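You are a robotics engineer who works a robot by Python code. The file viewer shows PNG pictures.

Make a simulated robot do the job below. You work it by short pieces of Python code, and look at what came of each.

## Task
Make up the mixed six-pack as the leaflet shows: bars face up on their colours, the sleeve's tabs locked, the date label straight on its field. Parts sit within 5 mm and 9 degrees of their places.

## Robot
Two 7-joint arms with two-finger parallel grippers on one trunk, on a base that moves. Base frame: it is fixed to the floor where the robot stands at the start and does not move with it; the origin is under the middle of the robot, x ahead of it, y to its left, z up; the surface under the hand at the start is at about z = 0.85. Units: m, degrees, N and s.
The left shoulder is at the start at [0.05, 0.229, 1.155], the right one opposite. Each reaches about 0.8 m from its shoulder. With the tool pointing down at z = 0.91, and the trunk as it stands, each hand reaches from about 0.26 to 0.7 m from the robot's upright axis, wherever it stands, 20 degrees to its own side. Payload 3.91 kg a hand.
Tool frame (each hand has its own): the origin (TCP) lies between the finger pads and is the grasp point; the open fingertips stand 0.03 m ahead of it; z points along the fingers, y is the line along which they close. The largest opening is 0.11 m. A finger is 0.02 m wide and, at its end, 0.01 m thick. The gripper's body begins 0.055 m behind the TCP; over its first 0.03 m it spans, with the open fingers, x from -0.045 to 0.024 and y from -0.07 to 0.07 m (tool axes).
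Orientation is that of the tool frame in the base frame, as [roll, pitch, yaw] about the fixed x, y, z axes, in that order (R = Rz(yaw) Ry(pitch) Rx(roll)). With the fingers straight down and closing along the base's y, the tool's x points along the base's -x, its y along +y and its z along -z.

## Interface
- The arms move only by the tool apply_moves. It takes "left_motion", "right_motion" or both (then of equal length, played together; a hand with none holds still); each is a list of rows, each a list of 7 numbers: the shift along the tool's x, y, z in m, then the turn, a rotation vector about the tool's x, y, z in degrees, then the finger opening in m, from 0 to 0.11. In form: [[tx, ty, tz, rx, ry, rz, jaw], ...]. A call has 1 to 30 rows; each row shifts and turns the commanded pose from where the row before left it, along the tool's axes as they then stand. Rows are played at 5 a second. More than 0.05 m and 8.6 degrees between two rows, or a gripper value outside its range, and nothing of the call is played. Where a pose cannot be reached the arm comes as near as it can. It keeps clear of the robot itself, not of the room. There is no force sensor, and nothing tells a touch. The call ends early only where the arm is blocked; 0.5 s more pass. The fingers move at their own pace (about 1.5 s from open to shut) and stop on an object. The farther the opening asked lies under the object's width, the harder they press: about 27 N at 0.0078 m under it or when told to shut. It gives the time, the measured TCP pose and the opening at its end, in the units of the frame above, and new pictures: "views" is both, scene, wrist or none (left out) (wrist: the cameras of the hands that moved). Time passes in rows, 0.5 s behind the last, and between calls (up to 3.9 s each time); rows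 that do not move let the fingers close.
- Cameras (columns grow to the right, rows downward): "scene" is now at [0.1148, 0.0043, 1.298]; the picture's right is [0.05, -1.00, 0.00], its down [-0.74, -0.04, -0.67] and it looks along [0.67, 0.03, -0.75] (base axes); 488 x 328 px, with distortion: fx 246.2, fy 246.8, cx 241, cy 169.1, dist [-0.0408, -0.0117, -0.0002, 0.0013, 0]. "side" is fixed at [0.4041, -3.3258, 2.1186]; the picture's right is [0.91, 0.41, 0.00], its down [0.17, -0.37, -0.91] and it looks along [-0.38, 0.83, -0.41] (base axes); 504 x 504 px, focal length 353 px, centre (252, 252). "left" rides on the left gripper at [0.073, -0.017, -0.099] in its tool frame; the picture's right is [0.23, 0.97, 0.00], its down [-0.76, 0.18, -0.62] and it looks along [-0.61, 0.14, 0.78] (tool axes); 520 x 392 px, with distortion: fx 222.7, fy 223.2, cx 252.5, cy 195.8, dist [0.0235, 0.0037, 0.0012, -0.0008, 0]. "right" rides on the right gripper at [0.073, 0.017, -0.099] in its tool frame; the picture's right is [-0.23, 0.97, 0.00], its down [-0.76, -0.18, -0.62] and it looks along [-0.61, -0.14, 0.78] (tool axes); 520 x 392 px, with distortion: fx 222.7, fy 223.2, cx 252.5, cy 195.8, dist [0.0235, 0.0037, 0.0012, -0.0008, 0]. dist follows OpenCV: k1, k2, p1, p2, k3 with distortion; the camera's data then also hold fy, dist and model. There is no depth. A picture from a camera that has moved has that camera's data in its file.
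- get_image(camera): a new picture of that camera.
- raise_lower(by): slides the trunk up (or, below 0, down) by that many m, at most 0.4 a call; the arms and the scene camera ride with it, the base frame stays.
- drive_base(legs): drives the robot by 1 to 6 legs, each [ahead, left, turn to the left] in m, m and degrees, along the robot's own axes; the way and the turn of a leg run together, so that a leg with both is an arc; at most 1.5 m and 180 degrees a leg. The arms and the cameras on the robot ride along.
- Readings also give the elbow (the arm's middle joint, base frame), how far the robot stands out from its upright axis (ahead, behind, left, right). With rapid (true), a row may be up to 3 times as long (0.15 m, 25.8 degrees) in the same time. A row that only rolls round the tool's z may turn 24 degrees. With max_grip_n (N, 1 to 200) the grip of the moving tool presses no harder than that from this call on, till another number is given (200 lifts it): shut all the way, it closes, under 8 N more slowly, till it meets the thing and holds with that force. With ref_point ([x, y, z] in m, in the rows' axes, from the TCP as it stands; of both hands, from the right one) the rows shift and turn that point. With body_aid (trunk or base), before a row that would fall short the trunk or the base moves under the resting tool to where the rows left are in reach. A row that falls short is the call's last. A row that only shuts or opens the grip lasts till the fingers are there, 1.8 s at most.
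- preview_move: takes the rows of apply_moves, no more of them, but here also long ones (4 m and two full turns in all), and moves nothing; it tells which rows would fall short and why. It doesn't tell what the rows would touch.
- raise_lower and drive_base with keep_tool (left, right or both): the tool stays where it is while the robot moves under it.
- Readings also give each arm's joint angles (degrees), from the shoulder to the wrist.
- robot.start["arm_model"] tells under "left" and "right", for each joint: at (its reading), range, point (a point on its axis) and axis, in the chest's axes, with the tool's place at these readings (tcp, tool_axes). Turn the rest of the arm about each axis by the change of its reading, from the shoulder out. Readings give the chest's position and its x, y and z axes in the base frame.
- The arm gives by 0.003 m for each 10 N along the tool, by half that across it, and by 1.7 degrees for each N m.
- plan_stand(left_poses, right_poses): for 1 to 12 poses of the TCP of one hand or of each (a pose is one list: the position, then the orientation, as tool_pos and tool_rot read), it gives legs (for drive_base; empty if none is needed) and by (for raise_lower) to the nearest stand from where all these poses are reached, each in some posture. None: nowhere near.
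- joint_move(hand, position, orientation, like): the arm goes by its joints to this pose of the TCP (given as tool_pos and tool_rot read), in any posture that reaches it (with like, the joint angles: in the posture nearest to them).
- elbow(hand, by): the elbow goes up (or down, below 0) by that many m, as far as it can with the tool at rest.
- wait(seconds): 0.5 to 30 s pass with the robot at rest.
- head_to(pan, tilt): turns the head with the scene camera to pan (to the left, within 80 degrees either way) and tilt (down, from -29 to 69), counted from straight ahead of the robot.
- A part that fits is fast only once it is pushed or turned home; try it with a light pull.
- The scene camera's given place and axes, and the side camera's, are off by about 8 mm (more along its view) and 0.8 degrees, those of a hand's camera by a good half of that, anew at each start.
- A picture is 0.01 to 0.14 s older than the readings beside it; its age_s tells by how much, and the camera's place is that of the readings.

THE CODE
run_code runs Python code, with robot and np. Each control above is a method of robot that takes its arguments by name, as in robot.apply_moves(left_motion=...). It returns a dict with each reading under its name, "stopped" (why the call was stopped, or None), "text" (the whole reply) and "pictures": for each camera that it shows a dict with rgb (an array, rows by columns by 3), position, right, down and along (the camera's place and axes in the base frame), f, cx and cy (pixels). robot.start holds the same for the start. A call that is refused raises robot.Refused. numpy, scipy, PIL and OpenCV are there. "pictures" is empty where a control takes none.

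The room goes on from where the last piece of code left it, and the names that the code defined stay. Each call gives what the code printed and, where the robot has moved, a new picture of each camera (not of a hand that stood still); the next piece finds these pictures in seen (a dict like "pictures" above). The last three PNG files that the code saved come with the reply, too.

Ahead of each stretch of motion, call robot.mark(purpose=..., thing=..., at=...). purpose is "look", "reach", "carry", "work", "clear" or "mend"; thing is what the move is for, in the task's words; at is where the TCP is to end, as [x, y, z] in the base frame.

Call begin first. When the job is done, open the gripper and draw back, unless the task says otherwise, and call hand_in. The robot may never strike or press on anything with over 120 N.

Request:
begin()

```text
The code runs in /workdir/runs/start0.
clock: 0.0
left_tool_pos: [0.4929, 0.3015, 1.1891]
left_tool_rot: [-180.0, 0.0, -179.9]
left_width: 0.1099
left_joint angles: [113.4, 46.3, -84.4, 77.4, -78.1, 115.2, -145.3]
left_elbow: [0.2596, 0.4397, 1.2484]
right_tool_pos: [0.3393, -0.0954, 1.1375]
right_tool_rot: [179.9, 0.0, -179.9]
right_width: 0.1101
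right_joint angles: [96.0, 29.1, -62.0, 114.9, -70.7, 115.2, -88.6]
right_elbow: [0.3287, -0.363, 1.1924]
trunk travel left (down, up): [-0.375, 0.128]
robot x, y, heading: [-0.0016, -0.0017, 0.0]
stands out: [0.54, 0.295, 0.503, 0.432]
chest position: [0.0, 0.0, 1.1546]
chest axes: [[1.0, 0.0, 0.0], [0.0, 1.0, 0.0], [0.0, 0.0, 1.0]]
head pan, tilt: [2.9, 48.2]
at 0 s; pictures: scene, right, left, side
```

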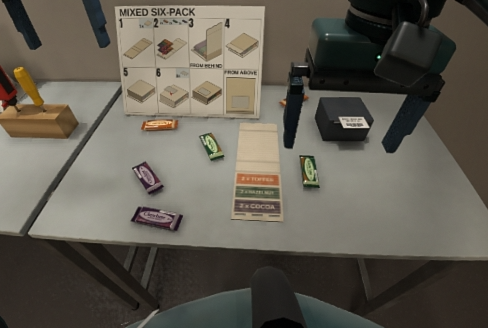

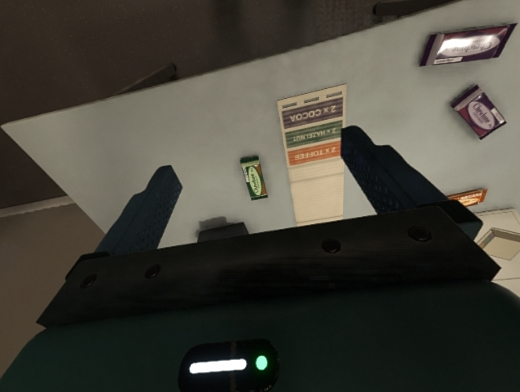

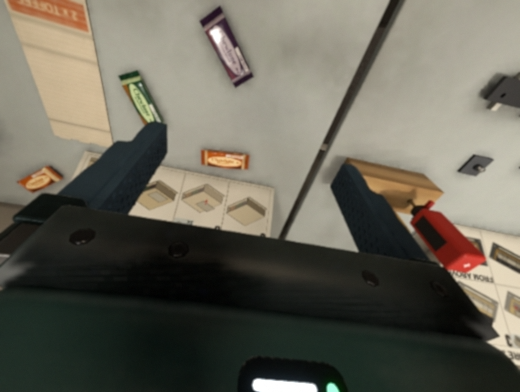

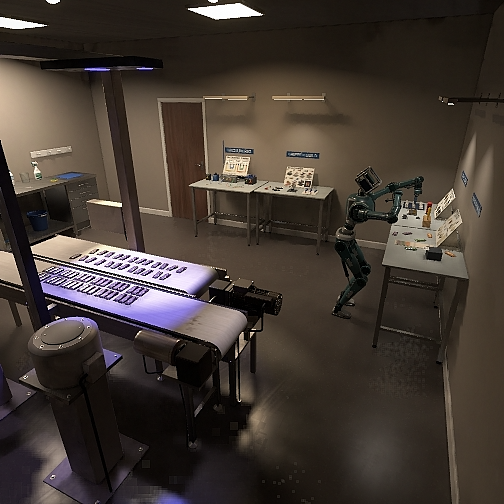

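```python
import cv2, numpy as np
from PIL import Image
S=robot.start
print(S.keys())
for k,v in S['pictures'].items():
    print(k,{a:(b if a!='rgb' else b.shape) for a,b in v.items()})
print(S['arm_model'])
def crop(img,x0,y0,x1,y1,s,name):
    c=img[y0:y1,x0:x1]
    c=cv2.resize(c,None,fx=s,fy=s,interpolation=cv2.INTER_CUBIC)
    Image.fromarray(c).save(name)
im=S['pictures']['scene']['rgb']
crop(im,105,0,275,125,7,'a.png')
crop(im,110,80,400,240,4,'b.png')
```

```text
dict_keys(['stopped', 'text', 'clock', 'left_tool_pos', 'left_tool_rot', 'left_width', 'left_joint angles', 'left_elbow', 'right_tool_pos', 'right_tool_rot', 'right_width', 'right_joint angles', 'right_elbow', 'trunk travel left (down, up)', 'robot x, y, heading', 'stands out', 'chest position', 'chest axes', 'head pan, tilt', 'pictures', 'arm_model'])
scene {'position': array([0.1148, 0.0043, 1.298 ]), 'right': array([ 0.0499, -0.9988,  0.    ]), 'down': array([-0.7447, -0.0372, -0.6664]), 'along': array([ 0.6655,  0.0333, -0.7456]), 'f': 246.2, 'cx': 241.0, 'cy': 169.1, 'fy': 246.8, 'dist': array([-0.0408, -0.0117, -0.0002,  0.0013,  0.    ]), 'model': 'radial', 'age_s': 0.02, 'rgb': (328, 488, 3)}
right {'position': array([ 0.2663, -0.0784,  1.2365]), 'right': array([2.261e-01, 9.741e-01, 1.000e-04]), 'down': array([ 0.7628, -0.1772,  0.6218]), 'along': array([ 0.6058, -0.1405, -0.7831]), 'f': 222.7, 'cx': 252.5, 'cy': 195.8, 'fy': 223.2, 'dist': array([ 0.0235,  0.0037,  0.0012, -0.0008,  0.    ]), 'model': 'radial', 'age_s': 0.031, 'rgb': (392, 520, 3)}
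left {'position': array([0.4177, 0.2841, 1.2869]), 'right': array([-2.275e-01,  9.737e-01, -8.000e-04]), 'down': array([0.7614, 0.1784, 0.6232]), 'along': array([ 0.607 ,  0.1411, -0.7821]), 'f': 222.7, 'cx': 252.5, 'cy': 195.8, 'fy': 223.2, 'dist': array([ 0.0235,  0.0037,  0.0012, -0.0008,  0.    ]), 'model': 'radial', 'age_s': 0.024, 'rgb': (392, 520, 3)}
side {'position': array([ 0.4041, -3.3258,  2.1186]), 'right': array([0.9107, 0.4132, 0.    ]), 'down': array([ 0.1698, -0.3742, -0.9117]), 'along': array([-0.3767,  0.8302, -0.4109]), 'f': 352.8, 'cx': 252.0, 'cy': 252.0, 'age_s': 0.114, 'rgb': (504, 504, 3)}
{'left': {'at': [113.39, 46.31, -84.41, 77.43, -78.15, 115.16, -145.34], 'range': [[-66.0, 170.0], [-23.0, 147.0], [-147.0, 147.0], [2.0, 144.0], [-164.0, 164.0], [-115.0, 115.0], [-172.0, 172.0]], 'point': [[0.05, 0.1646, 0.0], [0.05, 0.229, 0.0], [0.109, 0.2962, 0.0255], [0.259, 0.4394, 0.0925], [0.3402, 0.4072, 0.1371], [0.4921, 0.3024, 0.2239], [0.4922, 0.3024, 0.1689]], 'axis': [[0.0, -1.0, 0.0], [-0.3969, 0.0, 0.9179], [-0.634, -0.7231, -0.2742], [0.4597, -0.0673, -0.8855], [-0.7449, 0.5137, -0.4257], [0.5676, 0.8233, 0.0001], [-0.0005, 0.0002, 1.0]], 'slides': [False, False, False, False, False, False, False], 'tcp': [0.4922, 0.3024, 0.0339], 'tool_axes': [[-1.0, -0.0013, -0.0005], [-0.0013, 1.0, -0.0002], [0.0005, -0.0002, -1.0]]}, 'right': {'at': [96.03, 29.14, -62.04, 114.86, -70.74, 115.16, -88.57], 'range': [[-66.0, 170.0], [-23.0, 147.0], [-147.0, 147.0], [2.0, 144.0], [-164.0, 164.0], [-115.0, 115.0], [-172.0, 172.0]], 'point': [[0.05, -0.1646, 0.0], [0.05, -0.229, 0.0], [0.1308, -0.2743, 0.0085], [0.3268, -0.3645, 0.0387], [0.3437, -0.28, 0.0855], [0.3392, -0.0955, 0.1723], [0.3392, -0.0954, 0.1173]], 'axis': [[0.0, -1.0, 0.0], [0.1051, 0.0, -0.9945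], [0.8686, -0.487, 0.0918], [-0.3199, -0.4095, 0.8544], [-0.0218, 0.9047, 0.4254], [-0.9997, -0.0242, 0.0001], [-0.0002, 0.0002, -1.0]], 'slides': [False, False, False, False, False, False, False], 'tcp': [0.3392, -0.0954, -0.0177], 'tool_axes': [[-1.0, 0.0007, 0.0002], [0.0007, 1.0, 0.0002], [-0.0002, 0.0002, -1.0]]}}
at 0 s; pictures: a.png, b.png
```

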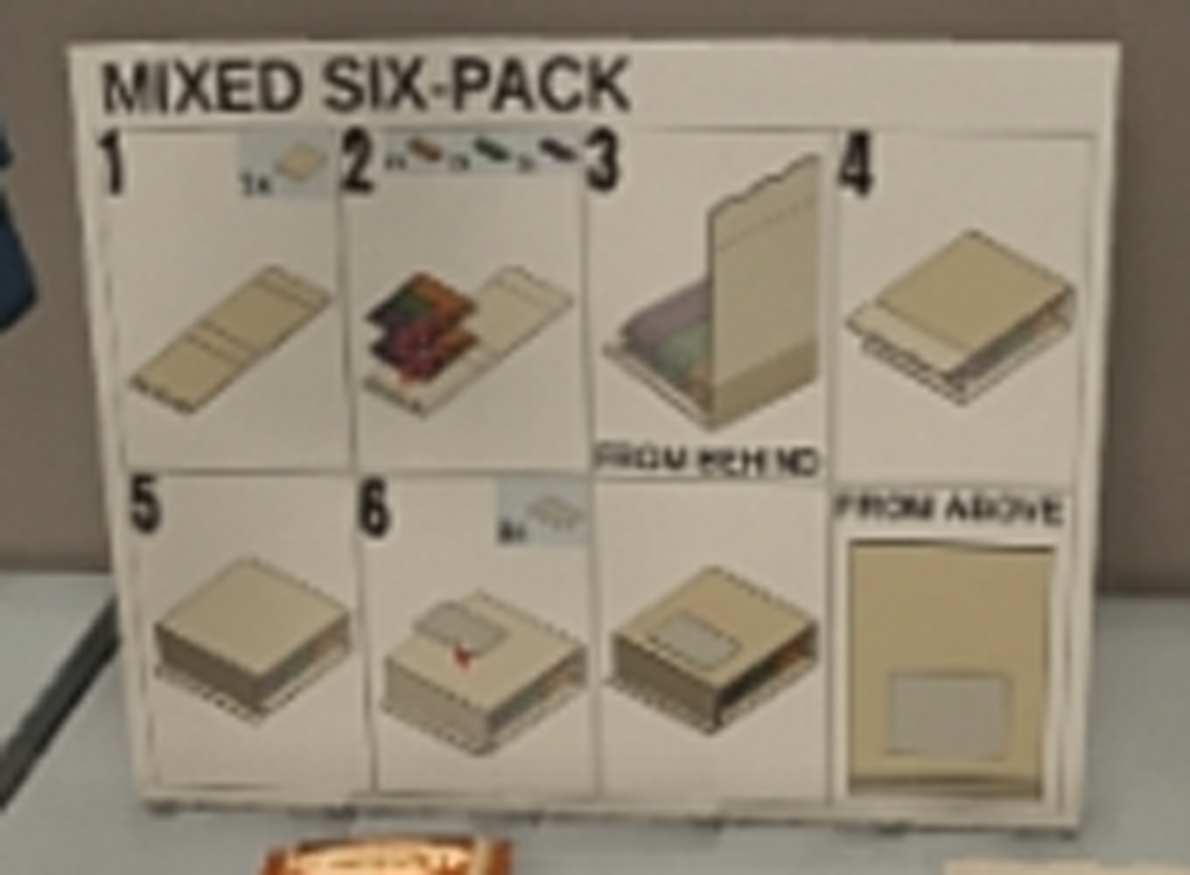

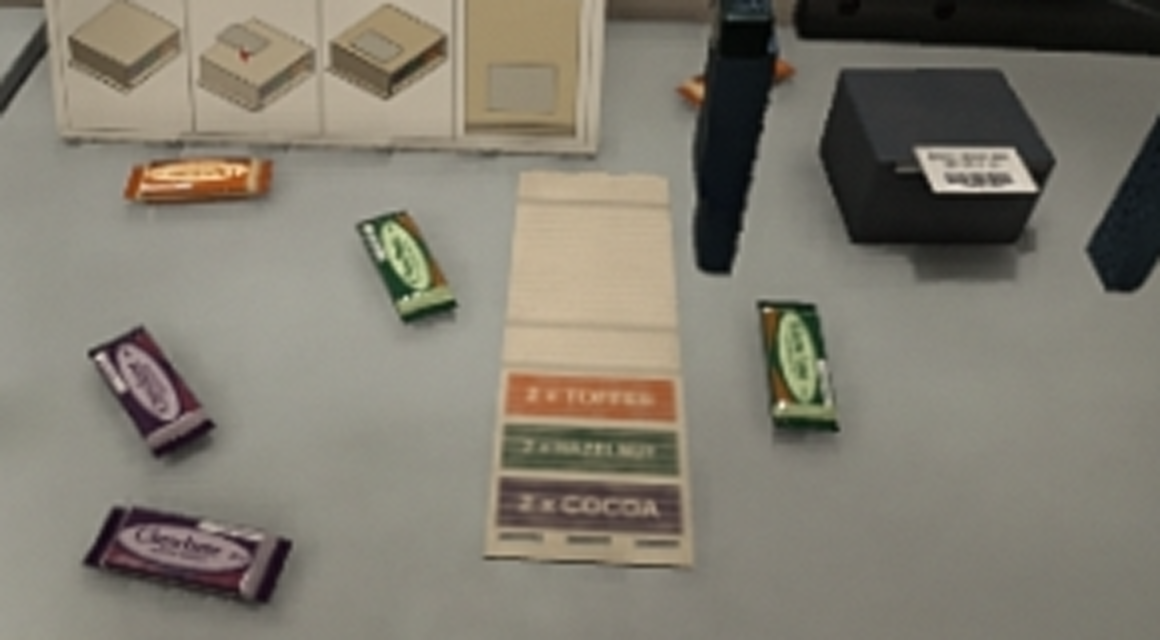

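```python
from scipy.spatial.transform import Rotation as Rot
def K_of(c): return np.array([[c['f'],0,c['cx']],[0,c.get('fy',c['f']),c['cy']],[0,0,1.]])
def D_of(c): return np.array(c.get('dist',np.zeros(5)),float)
def Rc(c):
    R=np.array([c['right'],c['down'],c['along']],float)
    u,_,vt=np.linalg.svd(R); return u@vt
def proj(c,P):
    P=np.atleast_2d(np.array(P,float)); Q=(P-c['position'])@Rc(c).T
    x=Q[:,0]/Q[:,2]; y=Q[:,1]/Q[:,2]; k1,k2,p1,p2,k3=D_of(c); r2=x*x+y*y
    f=1+k1*r2+k2*r2**2+k3*r2**3
    xd=x*f+2*p1*x*y+p2*(r2+2*x*x); yd=y*f+p1*(r2+2*y*y)+2*p2*x*y
    o=np.c_[c['f']*xd+c['cx'],c.get('fy',c['f'])*yd+c['cy']]
    o[(Q[:,2]<=0.005)|(r2>3.2)]=-1e4
    return o
def ray(c,uv):
    uv=np.atleast_2d(np.array(uv,float))
    n=cv2.undistortPointsIter(uv.reshape(-1,1,2),K_of(c),D_of(c),None,None,(3,50,1e-9)).reshape(-1,2)
    d=np.c_[n,np.ones(len(n))]@Rc(c); return d/np.linalg.norm(d,axis=1)[:,None]
def onz(c,uv,z):
    d=ray(c,uv); t=(z-c['position'][2])/d[:,2]; return c['position']+d*t[:,None]
def tri(obs):
    A=np.zeros((3,3));b=np.zeros(3)
    for c,uv in obs:
        d=ray(c,uv)[0]; M=np.eye(3)-np.outer(d,d); A+=M; b+=M@c['position']
    p=np.linalg.solve(A,b)
    return p,[np.round(proj(c,p)[0]-uv,1) for c,uv in obs]
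def top(c,x0,x1,y0,y1,z,res=0.0005,grid=0.02,name=None):
    xs=np.arange(x1,x0,-res); ys=np.arange(y1,y0,-res)
    X,Y=np.meshgrid(xs,ys,indexing='ij')
    uv=proj(c,np.c_[X.ravel(),Y.ravel(),np.full(X.size,z)]).astype(np.float32)
    im=cv2.remap(c['rgb'],uv[:,0].reshape(X.shape),uv[:,1].reshape(X.shape),cv2.INTER_CUBIC)
    if grid:
        ov=im.copy()
        for x in np.arange(np.ceil(x0/grid)*grid,x1,grid):
            r=int(round((x1-x)/res)); cv2.line(ov,(0,r),(im.shape[1],r),(0,255,255),1)
        for y in np.arange(np.ceil(y0/grid)*grid,y1,grid):
            r=int(round((y1-y)/res)); cv2.line(ov,(r,0),(r,im.shape[0]),(0,255,255),1)
        im=cv2.addWeighted(im,0.75,ov,0.25,0)
        for x in np.arange(np.ceil(x0/grid)*grid,x1,grid):
            r=int(round((x1-x)/res)); cv2.putText(im,'%.3f'%x,(0,r),0,0.35,(255,255,0),1)
        for y in np.arange(np.ceil(y0/grid)*grid,y1,grid):
            r=int(round((y1-y)/res)); cv2.putText(im,'%.2f'%y,(r-14,10),0,0.35,(255,255,0),1)
    if name: Image.fromarray(im).save(name)
    return im
P0=S['pictures']
top(P0['scene'],0.25,0.85,-0.35,0.40,0.85,0.0006,0.05,'a.png')
top(P0['right'],0.25,0.85,-0.35,0.40,0.85,0.0006,0.05,'b.png')
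top(P0['left'],0.25,0.85,-0.35,0.40,0.85,0.0006,0.05,'c.png');
```

```text
at 0 s; pictures: a.png, b.png, c.png
```

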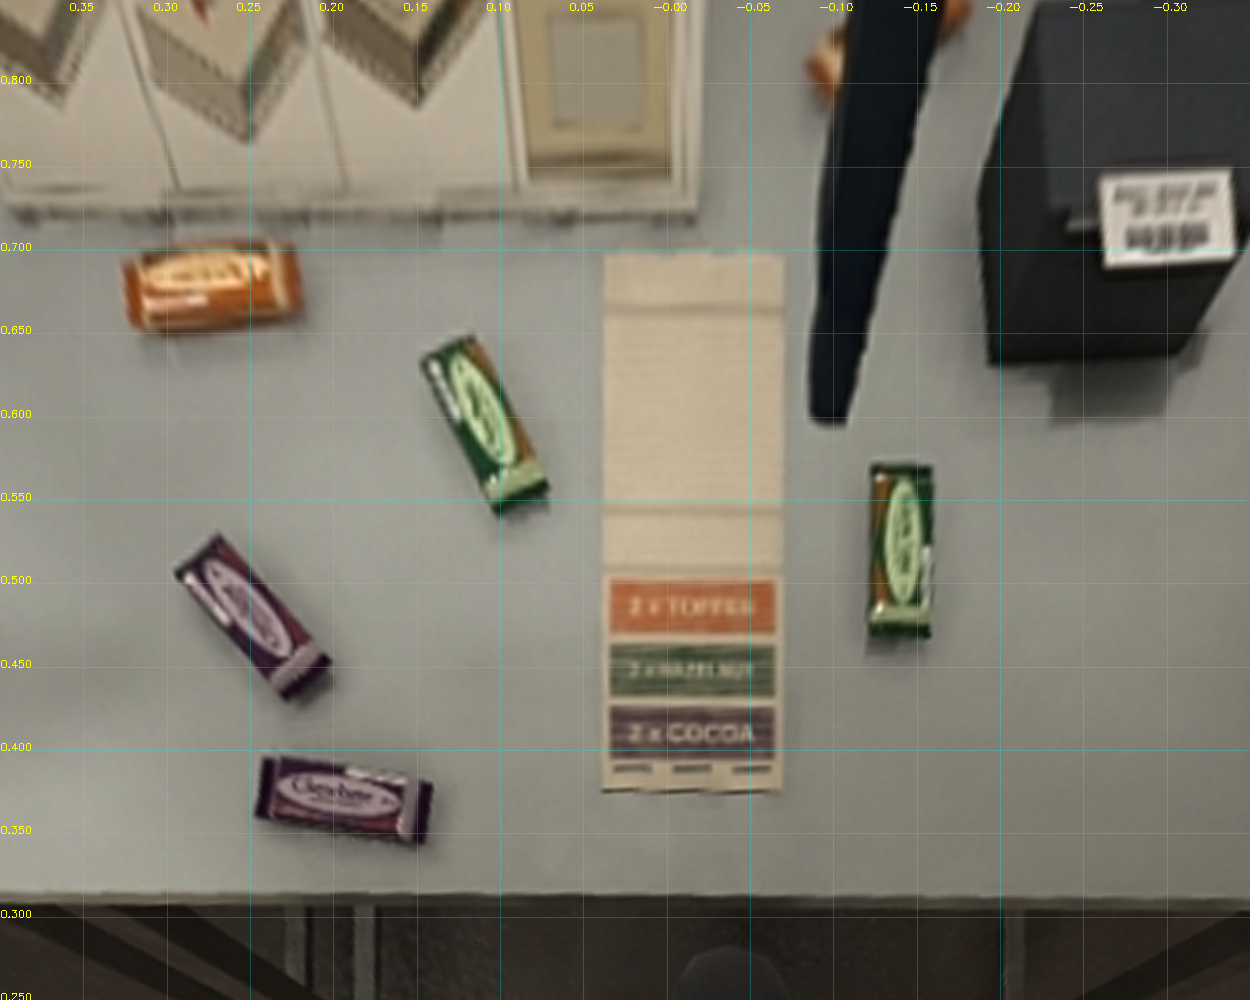

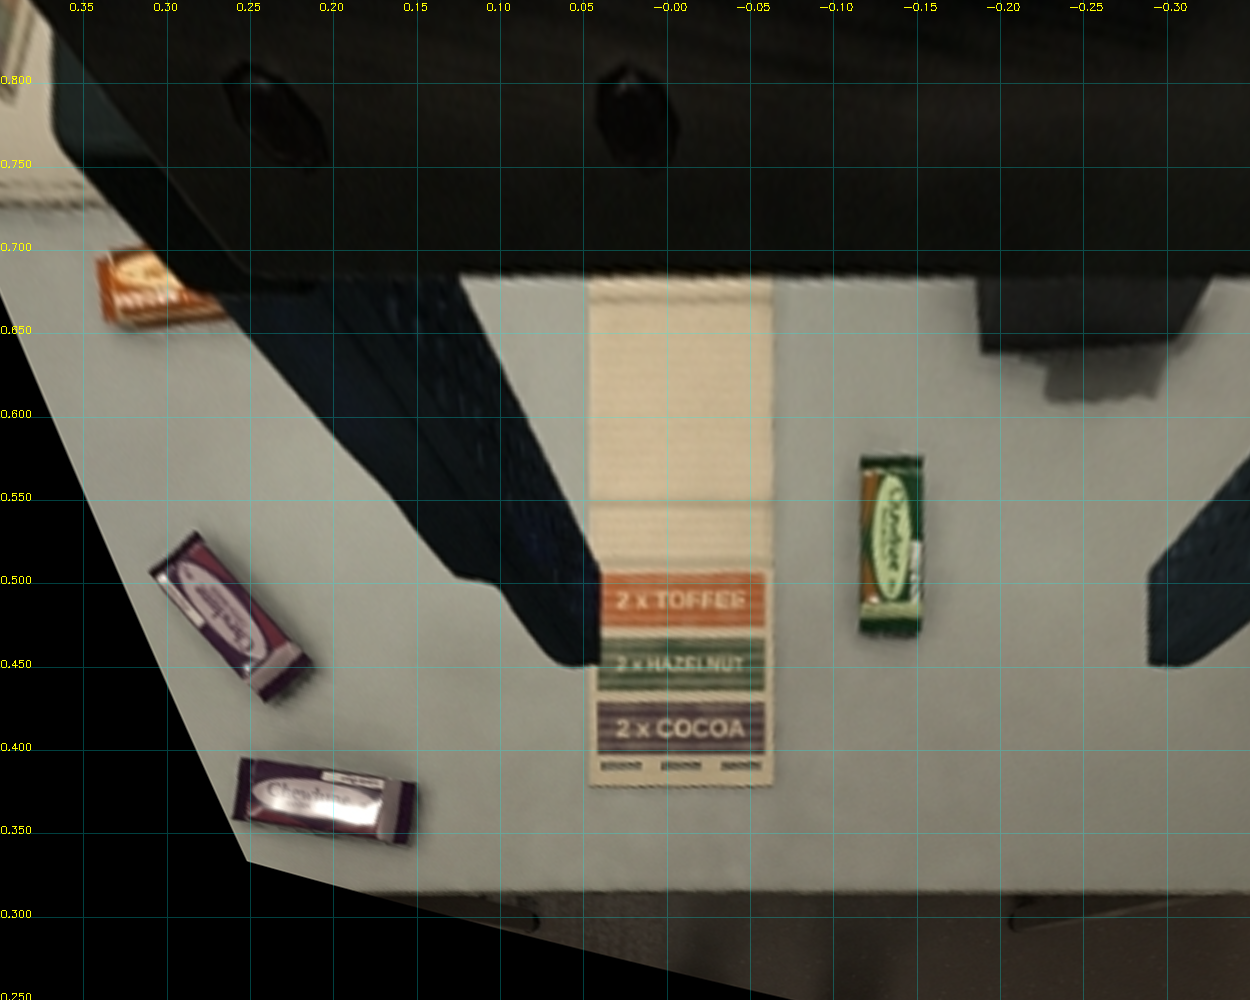

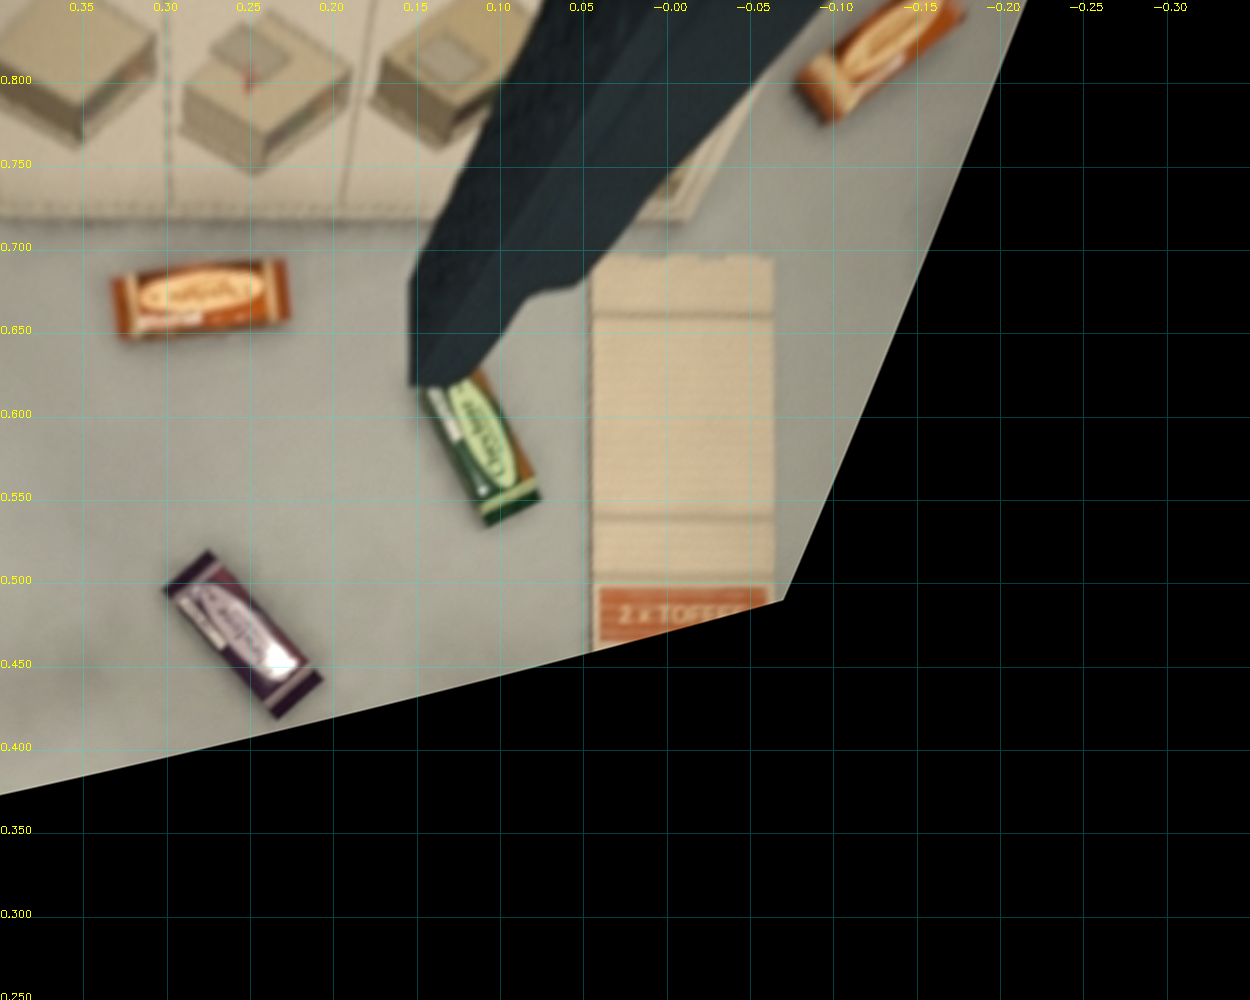

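```python
crop(P0['right']['rgb'],220,70,480,260,5,'a.png')
crop(P0['left']['rgb'],0,0,260,230,5,'b.png')
crop(P0['side']['rgb'],320,150,490,370,5,'c.png')
```

```text
at 0 s; pictures: a.png, b.png, c.png
```

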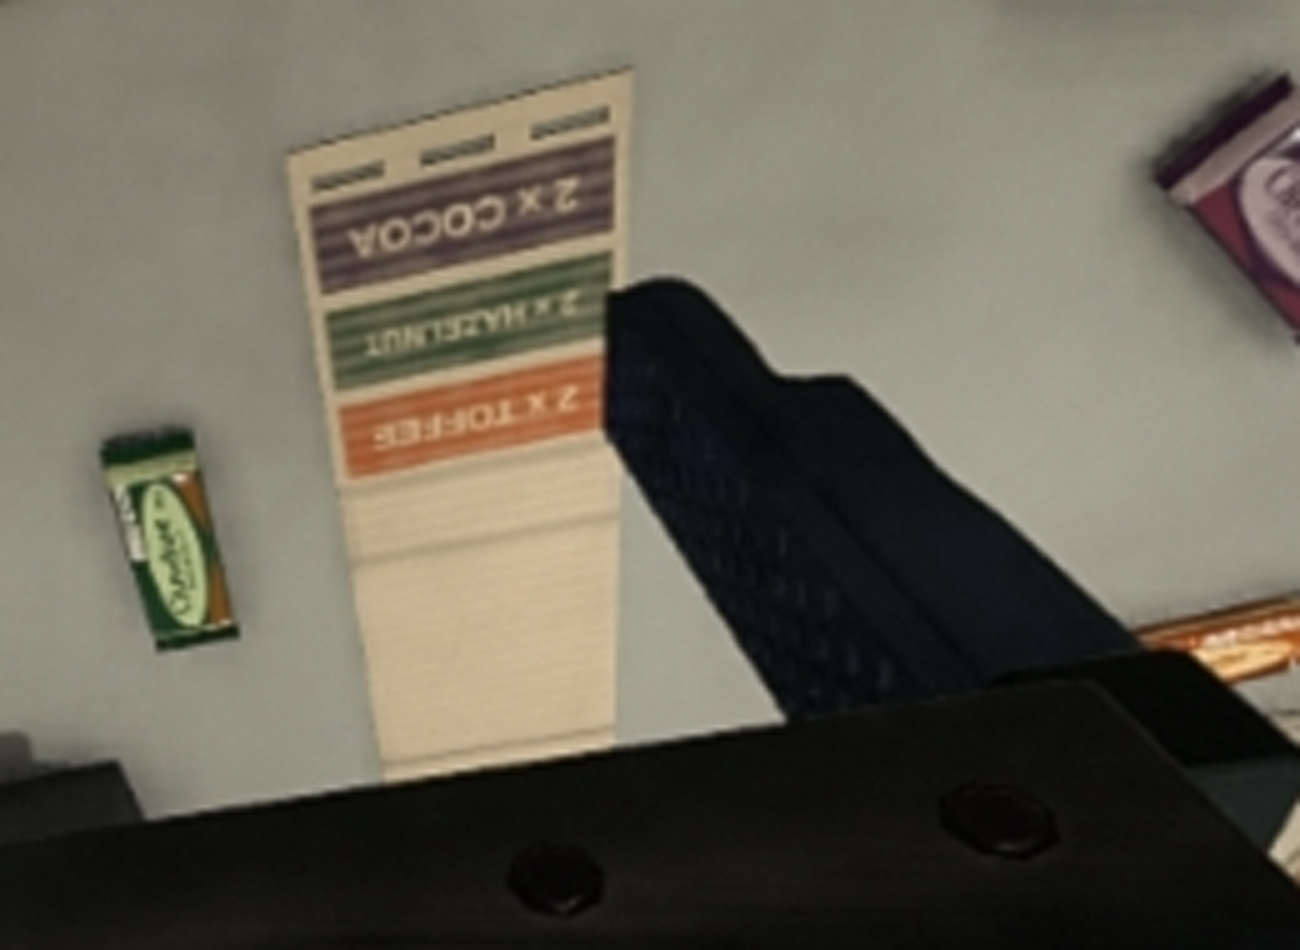

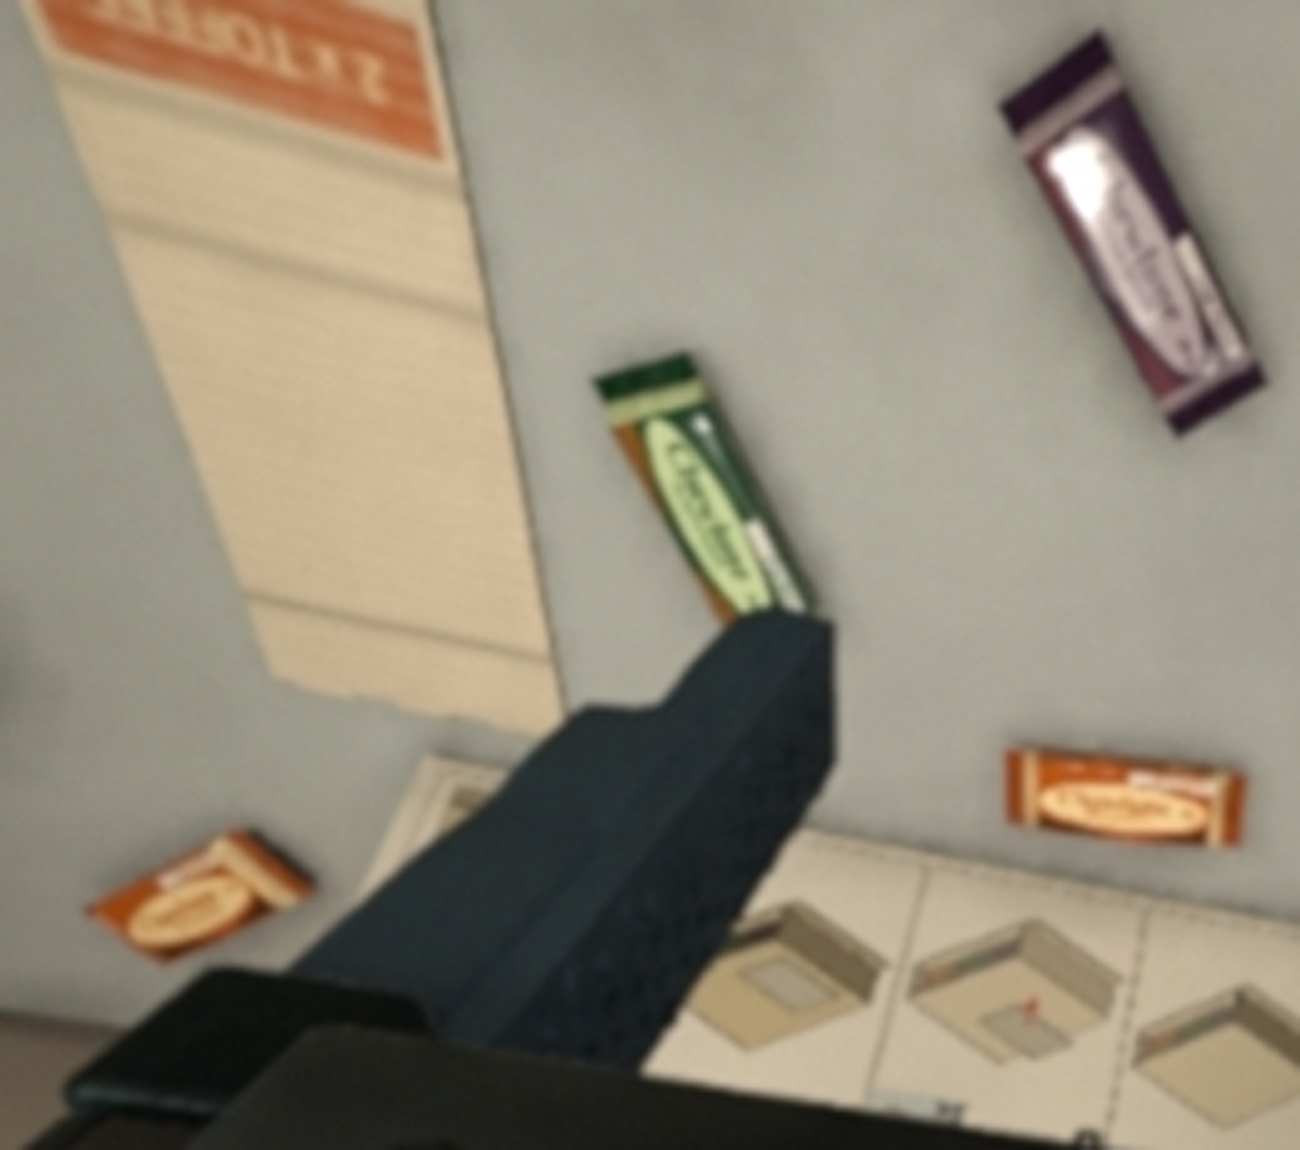

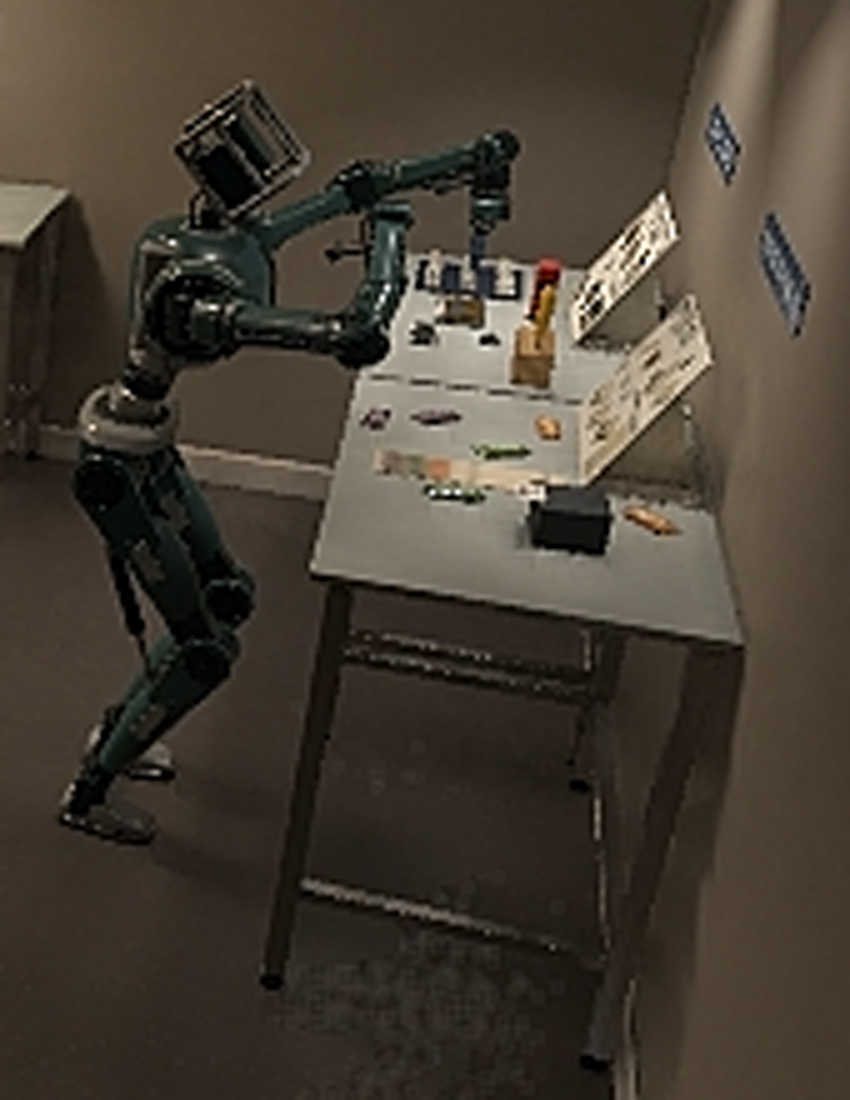

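```python
def Rrpy(r): return Rot.from_euler('xyz',r,degrees=True).as_matrix()
def rpy(R): return Rot.from_matrix(R).as_euler('xyz',degrees=True)
def Rz(a): return Rot.from_euler('z',a,degrees=True).as_matrix()
def Ry(a): return Rot.from_euler('y',a,degrees=True).as_matrix()
def Rx(a): return Rot.from_euler('x',a,degrees=True).as_matrix()
RD=np.diag([-1.,1,-1])
def Rt(yaw=0,tilt=0,roll=0):  # yaw about z; tilt>0: fingers point forward
    return Rz(yaw)@Rx(roll)@Ry(-tilt)@RD
def pose(r,h): return np.array(r[h+'_tool_pos'],float),Rrpy(r[h+'_tool_rot'])
for h in ['left','right']:
    p,R=pose(S,h); c=P0[h]
    print(h,R.T@(c['position']-p),(Rc(c)@R).round(4))
    im=cv2.resize(c['rgb'],None,fx=4,fy=4,interpolation=cv2.INTER_CUBIC)
    im=(255*(im/255.)**0.6).astype(np.uint8)
    for s in(1,-1):
        pts=np.array([[x,s*y,z] for z in(0.03,0.0,-0.03) for x,y in[(0.01,0.055),(-0.01,0.055),(-0.01,0.065),(0.01,0.065)]])
        uv=(proj(c,p+pts@R.T)+0.5)*4-0.5
        for k in range(3): cv2.polylines(im,[uv[4*k:4*k+4].round().astype(np.int32)],True,(255,0,0),1)
    Image.fromarray(im[400:1150,200:1900]).save(h+'.png')
def PS(p,R): return list(map(float,p))+list(map(float,rpy(R)))
for t in (0,20,35,50):
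    print(t,robot.plan_stand(right_poses=[PS([0.812,-0.127,0.885],Rt(40,t)),PS([0.49,-0.01,0.90],Rt(0,t))])['text'])
print(robot.plan_stand(left_poses=[PS([0.675,0.275,0.885],Rt(3,0))])['text'])
```

```text
left [ 0.07523025 -0.01726872 -0.0978    ] [[ 2.258e-01  9.742e-01  8.000e-04]
 [-7.618e-01  1.771e-01 -6.232e-01]
 [-6.072e-01  1.401e-01  7.821e-01]]
right [ 0.07297022  0.01730014 -0.09896996] [[-0.2278  0.9737  0.0016]
 [-0.7625 -0.1774 -0.6222]
 [-0.6055 -0.1429  0.7829]]
0 legs: [[0.075, -0.075, 0.0], [0.0, 0.0, 60.0]]
by: 0.0
20 legs: [[0.15, 0.0, 0.0], [0.0, 0.0, 15.0]]
by: -0.1
35 legs: [[0.15, 0.0, 0.0], [0.0, 0.0, 15.0]]
by: 0.0
50 legs: [[0.15, 0.0, 0.0], [0.0, 0.0, 15.0]]
by: 0.0
legs: [[0.15, 0.0, 0.0]]
by: 0.0
at 0 s; pictures: scene, side, left.png, right.png
```

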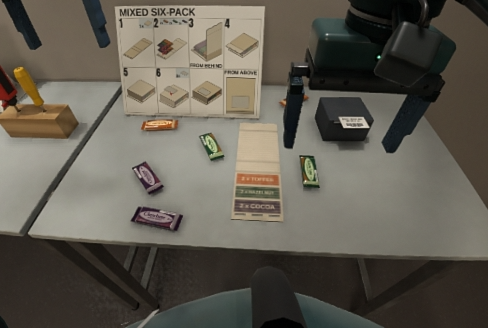

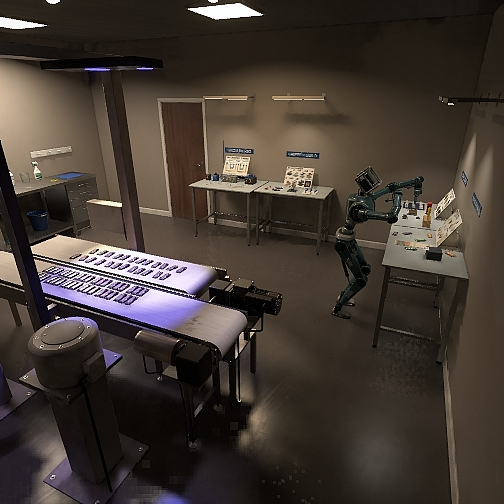

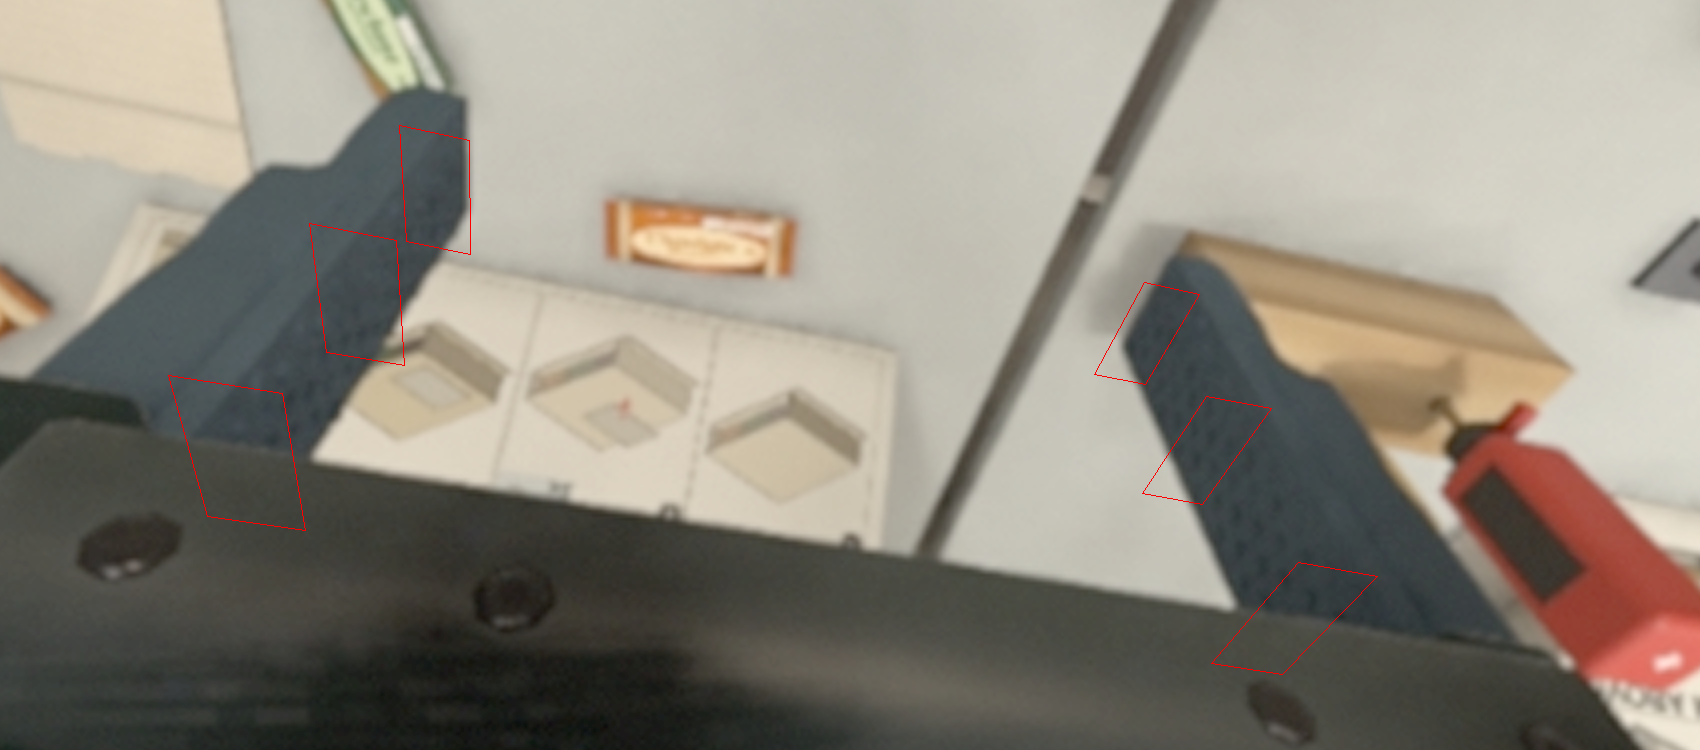

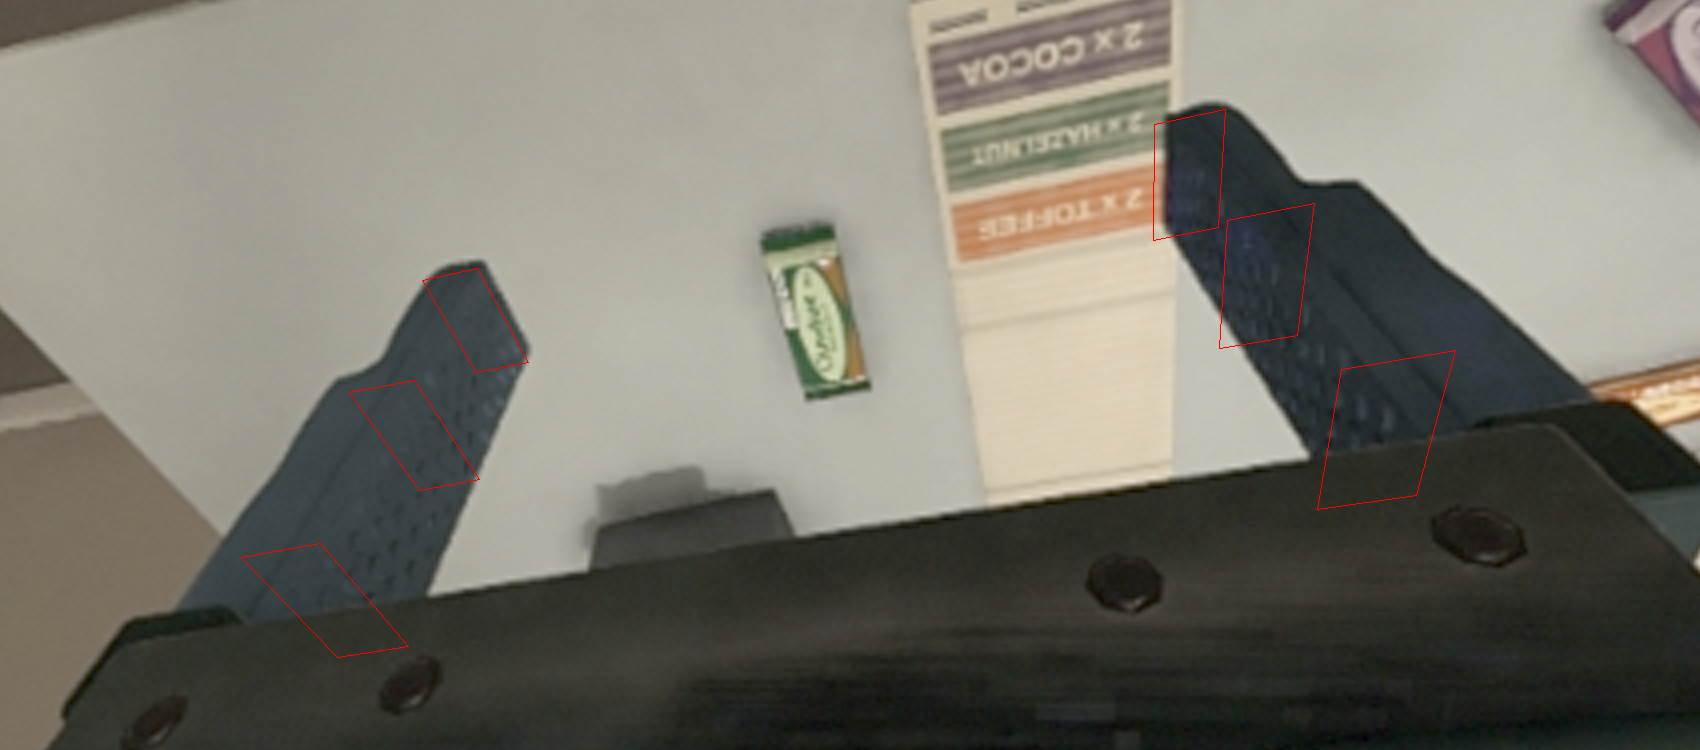

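```python
from scipy.optimize import least_squares
from scipy.interpolate import PchipInterpolator
AM=S['arm_model']
def fk(h,q):
    m=AM[h]; R=np.eye(3); t=np.zeros(3); pts=[]
    for i in range(7):
        a=np.array(m['axis'][i]); a=a/np.linalg.norm(a); pt=np.array(m['point'][i])
        pts.append(R@pt+t)
        Ri=Rot.from_rotvec(a*np.radians(q[i]-m['at'][i])).as_matrix()
        t=t+R@(pt-Ri@pt); R=R@Ri
    return R@np.array(m['tcp'])+t, R@np.array(m['tool_axes']).T, np.array(pts)
def ik(h,p,R,q0,chest=(0,0,1.1546),head=0):
    C=Rz(head); pl=C.T@(np.array(p)-chest); Rl=C.T@R
    lo,hi=np.array(AM[h]['range']).T; q0=np.clip(q0,lo+1,hi-1)
    def f(q):
        a,b,_=fk(h,q); return np.r_[(a-pl)*1000,Rot.from_matrix(b@Rl.T).as_rotvec()*200,(q-q0)*0.003]
    s=least_squares(f,q0,bounds=(lo+0.5,hi-0.5)); 
    return s.x,np.linalg.norm(s.fun[:3]),np.degrees(np.linalg.norm(s.fun[3:6])/200),C@fk(h,s.x)[2][3]+chest
CMD={h:[*pose(S,h),0.11] for h in('left','right')}
LAST=S; LOG=[]
def path(start,wps,v=0.04,w=8.0,n=None,ease=1.0):
    # start, wps: (p,R,jaw); smooth curve through them, eased at both ends
    P=[np.array(start[0],float)]+[np.array(a[0],float) for a in wps]; Rs=[start[1]]+[a[1] for a in wps]; J=[start[2]]+[a[2] for a in wps]
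    s=[0]
    for i in range(1,len(P)):
        vi=wps[i-1][3] if len(wps[i-1])>3 else v
        s.append(s[-1]+max(np.linalg.norm(P[i]-P[i-1])/vi,np.degrees(Rot.from_matrix(Rs[i-1].T@Rs[i]).magnitude())/w,0.3))
    s=np.array(s); fp=PchipInterpolator(s,np.array(P)); 
    def at(u):
        i=min(np.searchsorted(s,u,side='right')-1,len(s)-2); a=(u-s[i])/(s[i+1]-s[i])
        return fp(u),Rs[i]@Rot.from_rotvec(a*Rot.from_matrix(Rs[i].T@Rs[i+1]).as_rotvec()).as_matrix(),J[i]+a*(J[i+1]-J[i])
    N=n or int(np.ceil(s[-1]+ease))
    while True:
        k=np.arange(N)+0.5; wgt=np.minimum(1,np.minimum(k,N-k)/max(ease,1e-6)); u=np.cumsum(wgt)/wgt.sum()*s[-1]; u[-1]=s[-1]
        out=[at(x) for x in u]; pr=[start]+out
        if all(np.linalg.norm(b[0]-a[0])<0.0495 and np.degrees(Rot.from_matrix(a[1].T@b[1]).magnitude())<8.5 for a,b in zip(pr,pr[1:])): return out
        N+=1
def rows(start,poses):
    o=[];p,R=start[0],start[1]
    for q,Q,j in poses:
        o.append([float(x) for x in np.r_[R.T@(q-p),np.degrees(Rot.from_matrix(R.T@Q).as_rotvec()),np.clip(j,0,0.11)]]); p,R=q,Q
    return o
def plan(left=None,right=None,**k):
    W={h:w for h,w in(('left',left),('right',right)) if w}
    Pp={h:path(CMD[h],w,**k) for h,w in W.items()}
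    N=max(map(len,Pp.values())); k2=dict(k); k2['n']=N
    return {h:(p if len(p)==N else path(CMD[h],W[h],**k2)) for h,p in Pp.items()}
def prev(Pp):
    print({h:len(p) for h,p in Pp.items()})
    print(robot.preview_move(**{h+'_motion':rows(CMD[h],p) for h,p in Pp.items()})['text'])
def report(r,hs=('left','right')):
    print('t',r['clock'],'stopped',r['stopped'],'chest',r['chest position'])
    for h in hs:
        p,R=pose(r,h); print(h,p,'err mm',((p-CMD[h][0])*1000).round(1),'deg',np.degrees(Rot.from_matrix(R@CMD[h][1].T).as_rotvec()).round(2),'w',r[h+'_width'],'q',r[h+'_joint angles'],'elb',r[h+'_elbow'])
def play(Pp,views='both',quiet=False,**kw):
    global LAST
    N=len(next(iter(Pp.values())))
    for i in range(0,N,30):
        a={h+'_motion':rows(CMD[h],p[i:i+30]) for h,p in Pp.items()}
        r=robot.apply_moves(**a,views=(views if i+30>=N else 'none'),**kw)
        for h,p in Pp.items(): CMD[h]=list(p[i:i+30][-1][:3])
        LAST=r
        if r['stopped']: print(r['text']); break
    LOG.append(r)
    if not quiet: report(r,list(Pp))
    return r
def hold(h,jaw,n=1): return {h:[(CMD[h][0],CMD[h][1],jaw)]*n}
np.set_printoptions(suppress=True,precision=4,linewidth=160)
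Pp=plan(left=[([0.375,0.198,0.955],Rt(-5),0.11)],right=[([0.518,-0.137,0.955],Rt(90),0.11)])
prev(Pp)
for h,p,R in [('left',[0.371,0.198,0.883],Rt(-5)),('left',[0.412,-0.01,0.885],Rt(0)),('left',[0.47,0.252,0.883],Rt(-50)),('left',[0.59,0.11,0.883],Rt(-65)),('right',[0.52,-0.137,0.883],Rt(90)),('right',[0.45,-0.01,0.885],Rt(0))]:
    print(h,p,ik(h,p,R,np.array(S[h+'_joint angles'])))
```

```text
{'left': 13, 'right': 13}
right hand would fall short: row 9, 10, 11, 12, 13 (row 9: joint 7 at its end (1 is at the shoulder); short by 0.014 m and 5.0 degrees; another posture of the arm reaches the last pose; with body_aid the robot looks for a place from which the rows are in reach)
left [0.371, 0.198, 0.883] (array([  82.1948,   53.6895,  -97.4747,  121.5853, -101.2722,   80.7801, -115.8871]), np.float64(0.00016367384880929583), np.float64(7.181155908551848e-05), array([0.2474, 0.4671, 1.1249]))
left [0.412, -0.01, 0.885] (array([ 81.2439,  13.6806, -94.2074,  95.1625, -99.0855,  84.5631, -97.7705]), np.float64(0.00013434611903932557), np.float64(6.323458752624089e-05), array([0.3521, 0.2829, 1.1066]))
left [0.47, 0.252, 0.883] (array([ 104.1352,   46.1568, -124.4453,  103.0462,  -90.0114,   64.6248, -171.5   ]), np.float64(9.344648361764811), np.float64(5.57578330756232), array([0.2726, 0.4411, 1.199 ]))
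left [0.59, 0.11, 0.883] (array([  98.8949,   17.4156, -121.358 ,   79.1581,  -90.014 ,   60.1303, -171.5   ]), np.float64(29.533257795536414), np.float64(17.401201986862393), array([0.3489, 0.3055, 1.1908]))
right [0.52, -0.137, 0.883] (array([ 116.5085,   14.931 , -146.5   ,  104.3557,  -98.7609,   36.2588, -171.5   ]), np.float64(32.02839641889713), np.float64(21.258847999860627), array([ 0.328 , -0.2982,  1.2746]))
right [0.45, -0.01, 0.885] (array([  76.3932,   15.3805,  -87.0041,   89.0746, -103.0982,   89.124 , -106.5414]), np.float64(0.00013463233414199812), np.float64(1.4158701336676677e-05), array([ 0.3459, -0.2919,  1.0841]))
at 0 s; pictures: scene, side
```

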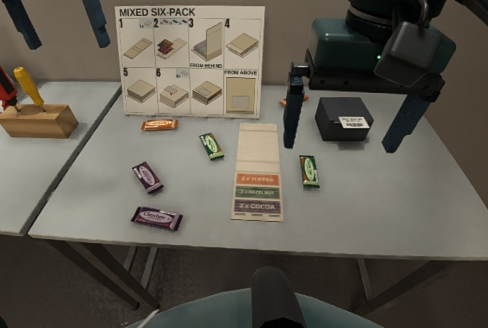

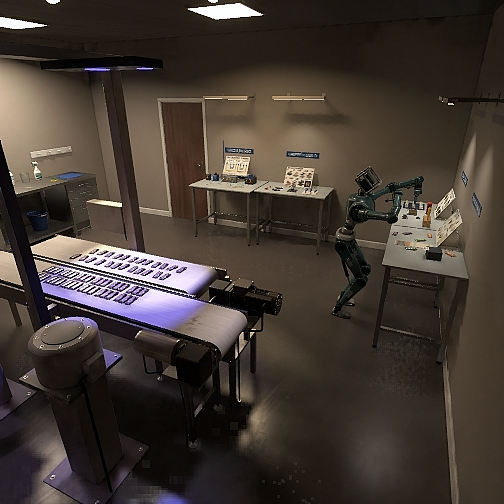

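```python
Pp=plan(left=[([0.372,0.200,0.945],Rt(-5),0.11)],right=[([0.517,-0.135,0.945],Rt(-90),0.11)])
prev(Pp)
robot.mark(purpose='reach',thing='hazelnut bar (right hand) and cocoa bar (left hand)',at=[0.517,-0.135,0.945])
r1=play(Pp)
for h in ['left','right']:
    p,R=pose(r1,h); c=r1['pictures'][h]
    print(h,R.T@(c['position']-p),(Rc(c)@R).round(4))
```

```text
{'left': 13, 'right': 13}
every row is in reach
t 3.1 stopped None chest [0.0002, -0.0, 1.1535]
left [0.3719 0.2033 0.9452] err mm [-0.1  3.3  0.2] deg [ 0.17 -0.32 -0.1 ] w 0.1099 q [96.4, 54.8, -101.0, 123.8, -90.4, 83.3, -116.5] elb [0.2433, 0.4733, 1.1719]
right [ 0.5164 -0.136   0.9456] err mm [-0.6 -1.   0.6] deg [-0.2 -0.1 -0.3] w 0.1101 q [88.1, 30.3, -90.6, 85.2, -91.8, 88.4, -34.8] elb [0.3265, -0.3681, 1.1414]
left [ 0.0742 -0.0193 -0.099 ] [[ 0.2257  0.9742 -0.0022]
 [-0.7627  0.1753 -0.6225]
 [-0.606   0.1422  0.7826]]
right [ 0.0735  0.0156 -0.0986] [[-0.2268  0.9739  0.0002]
 [-0.761  -0.177  -0.6241]
 [-0.6078 -0.1417  0.7813]]
at 3 s; pictures: scene, right, left, side
```

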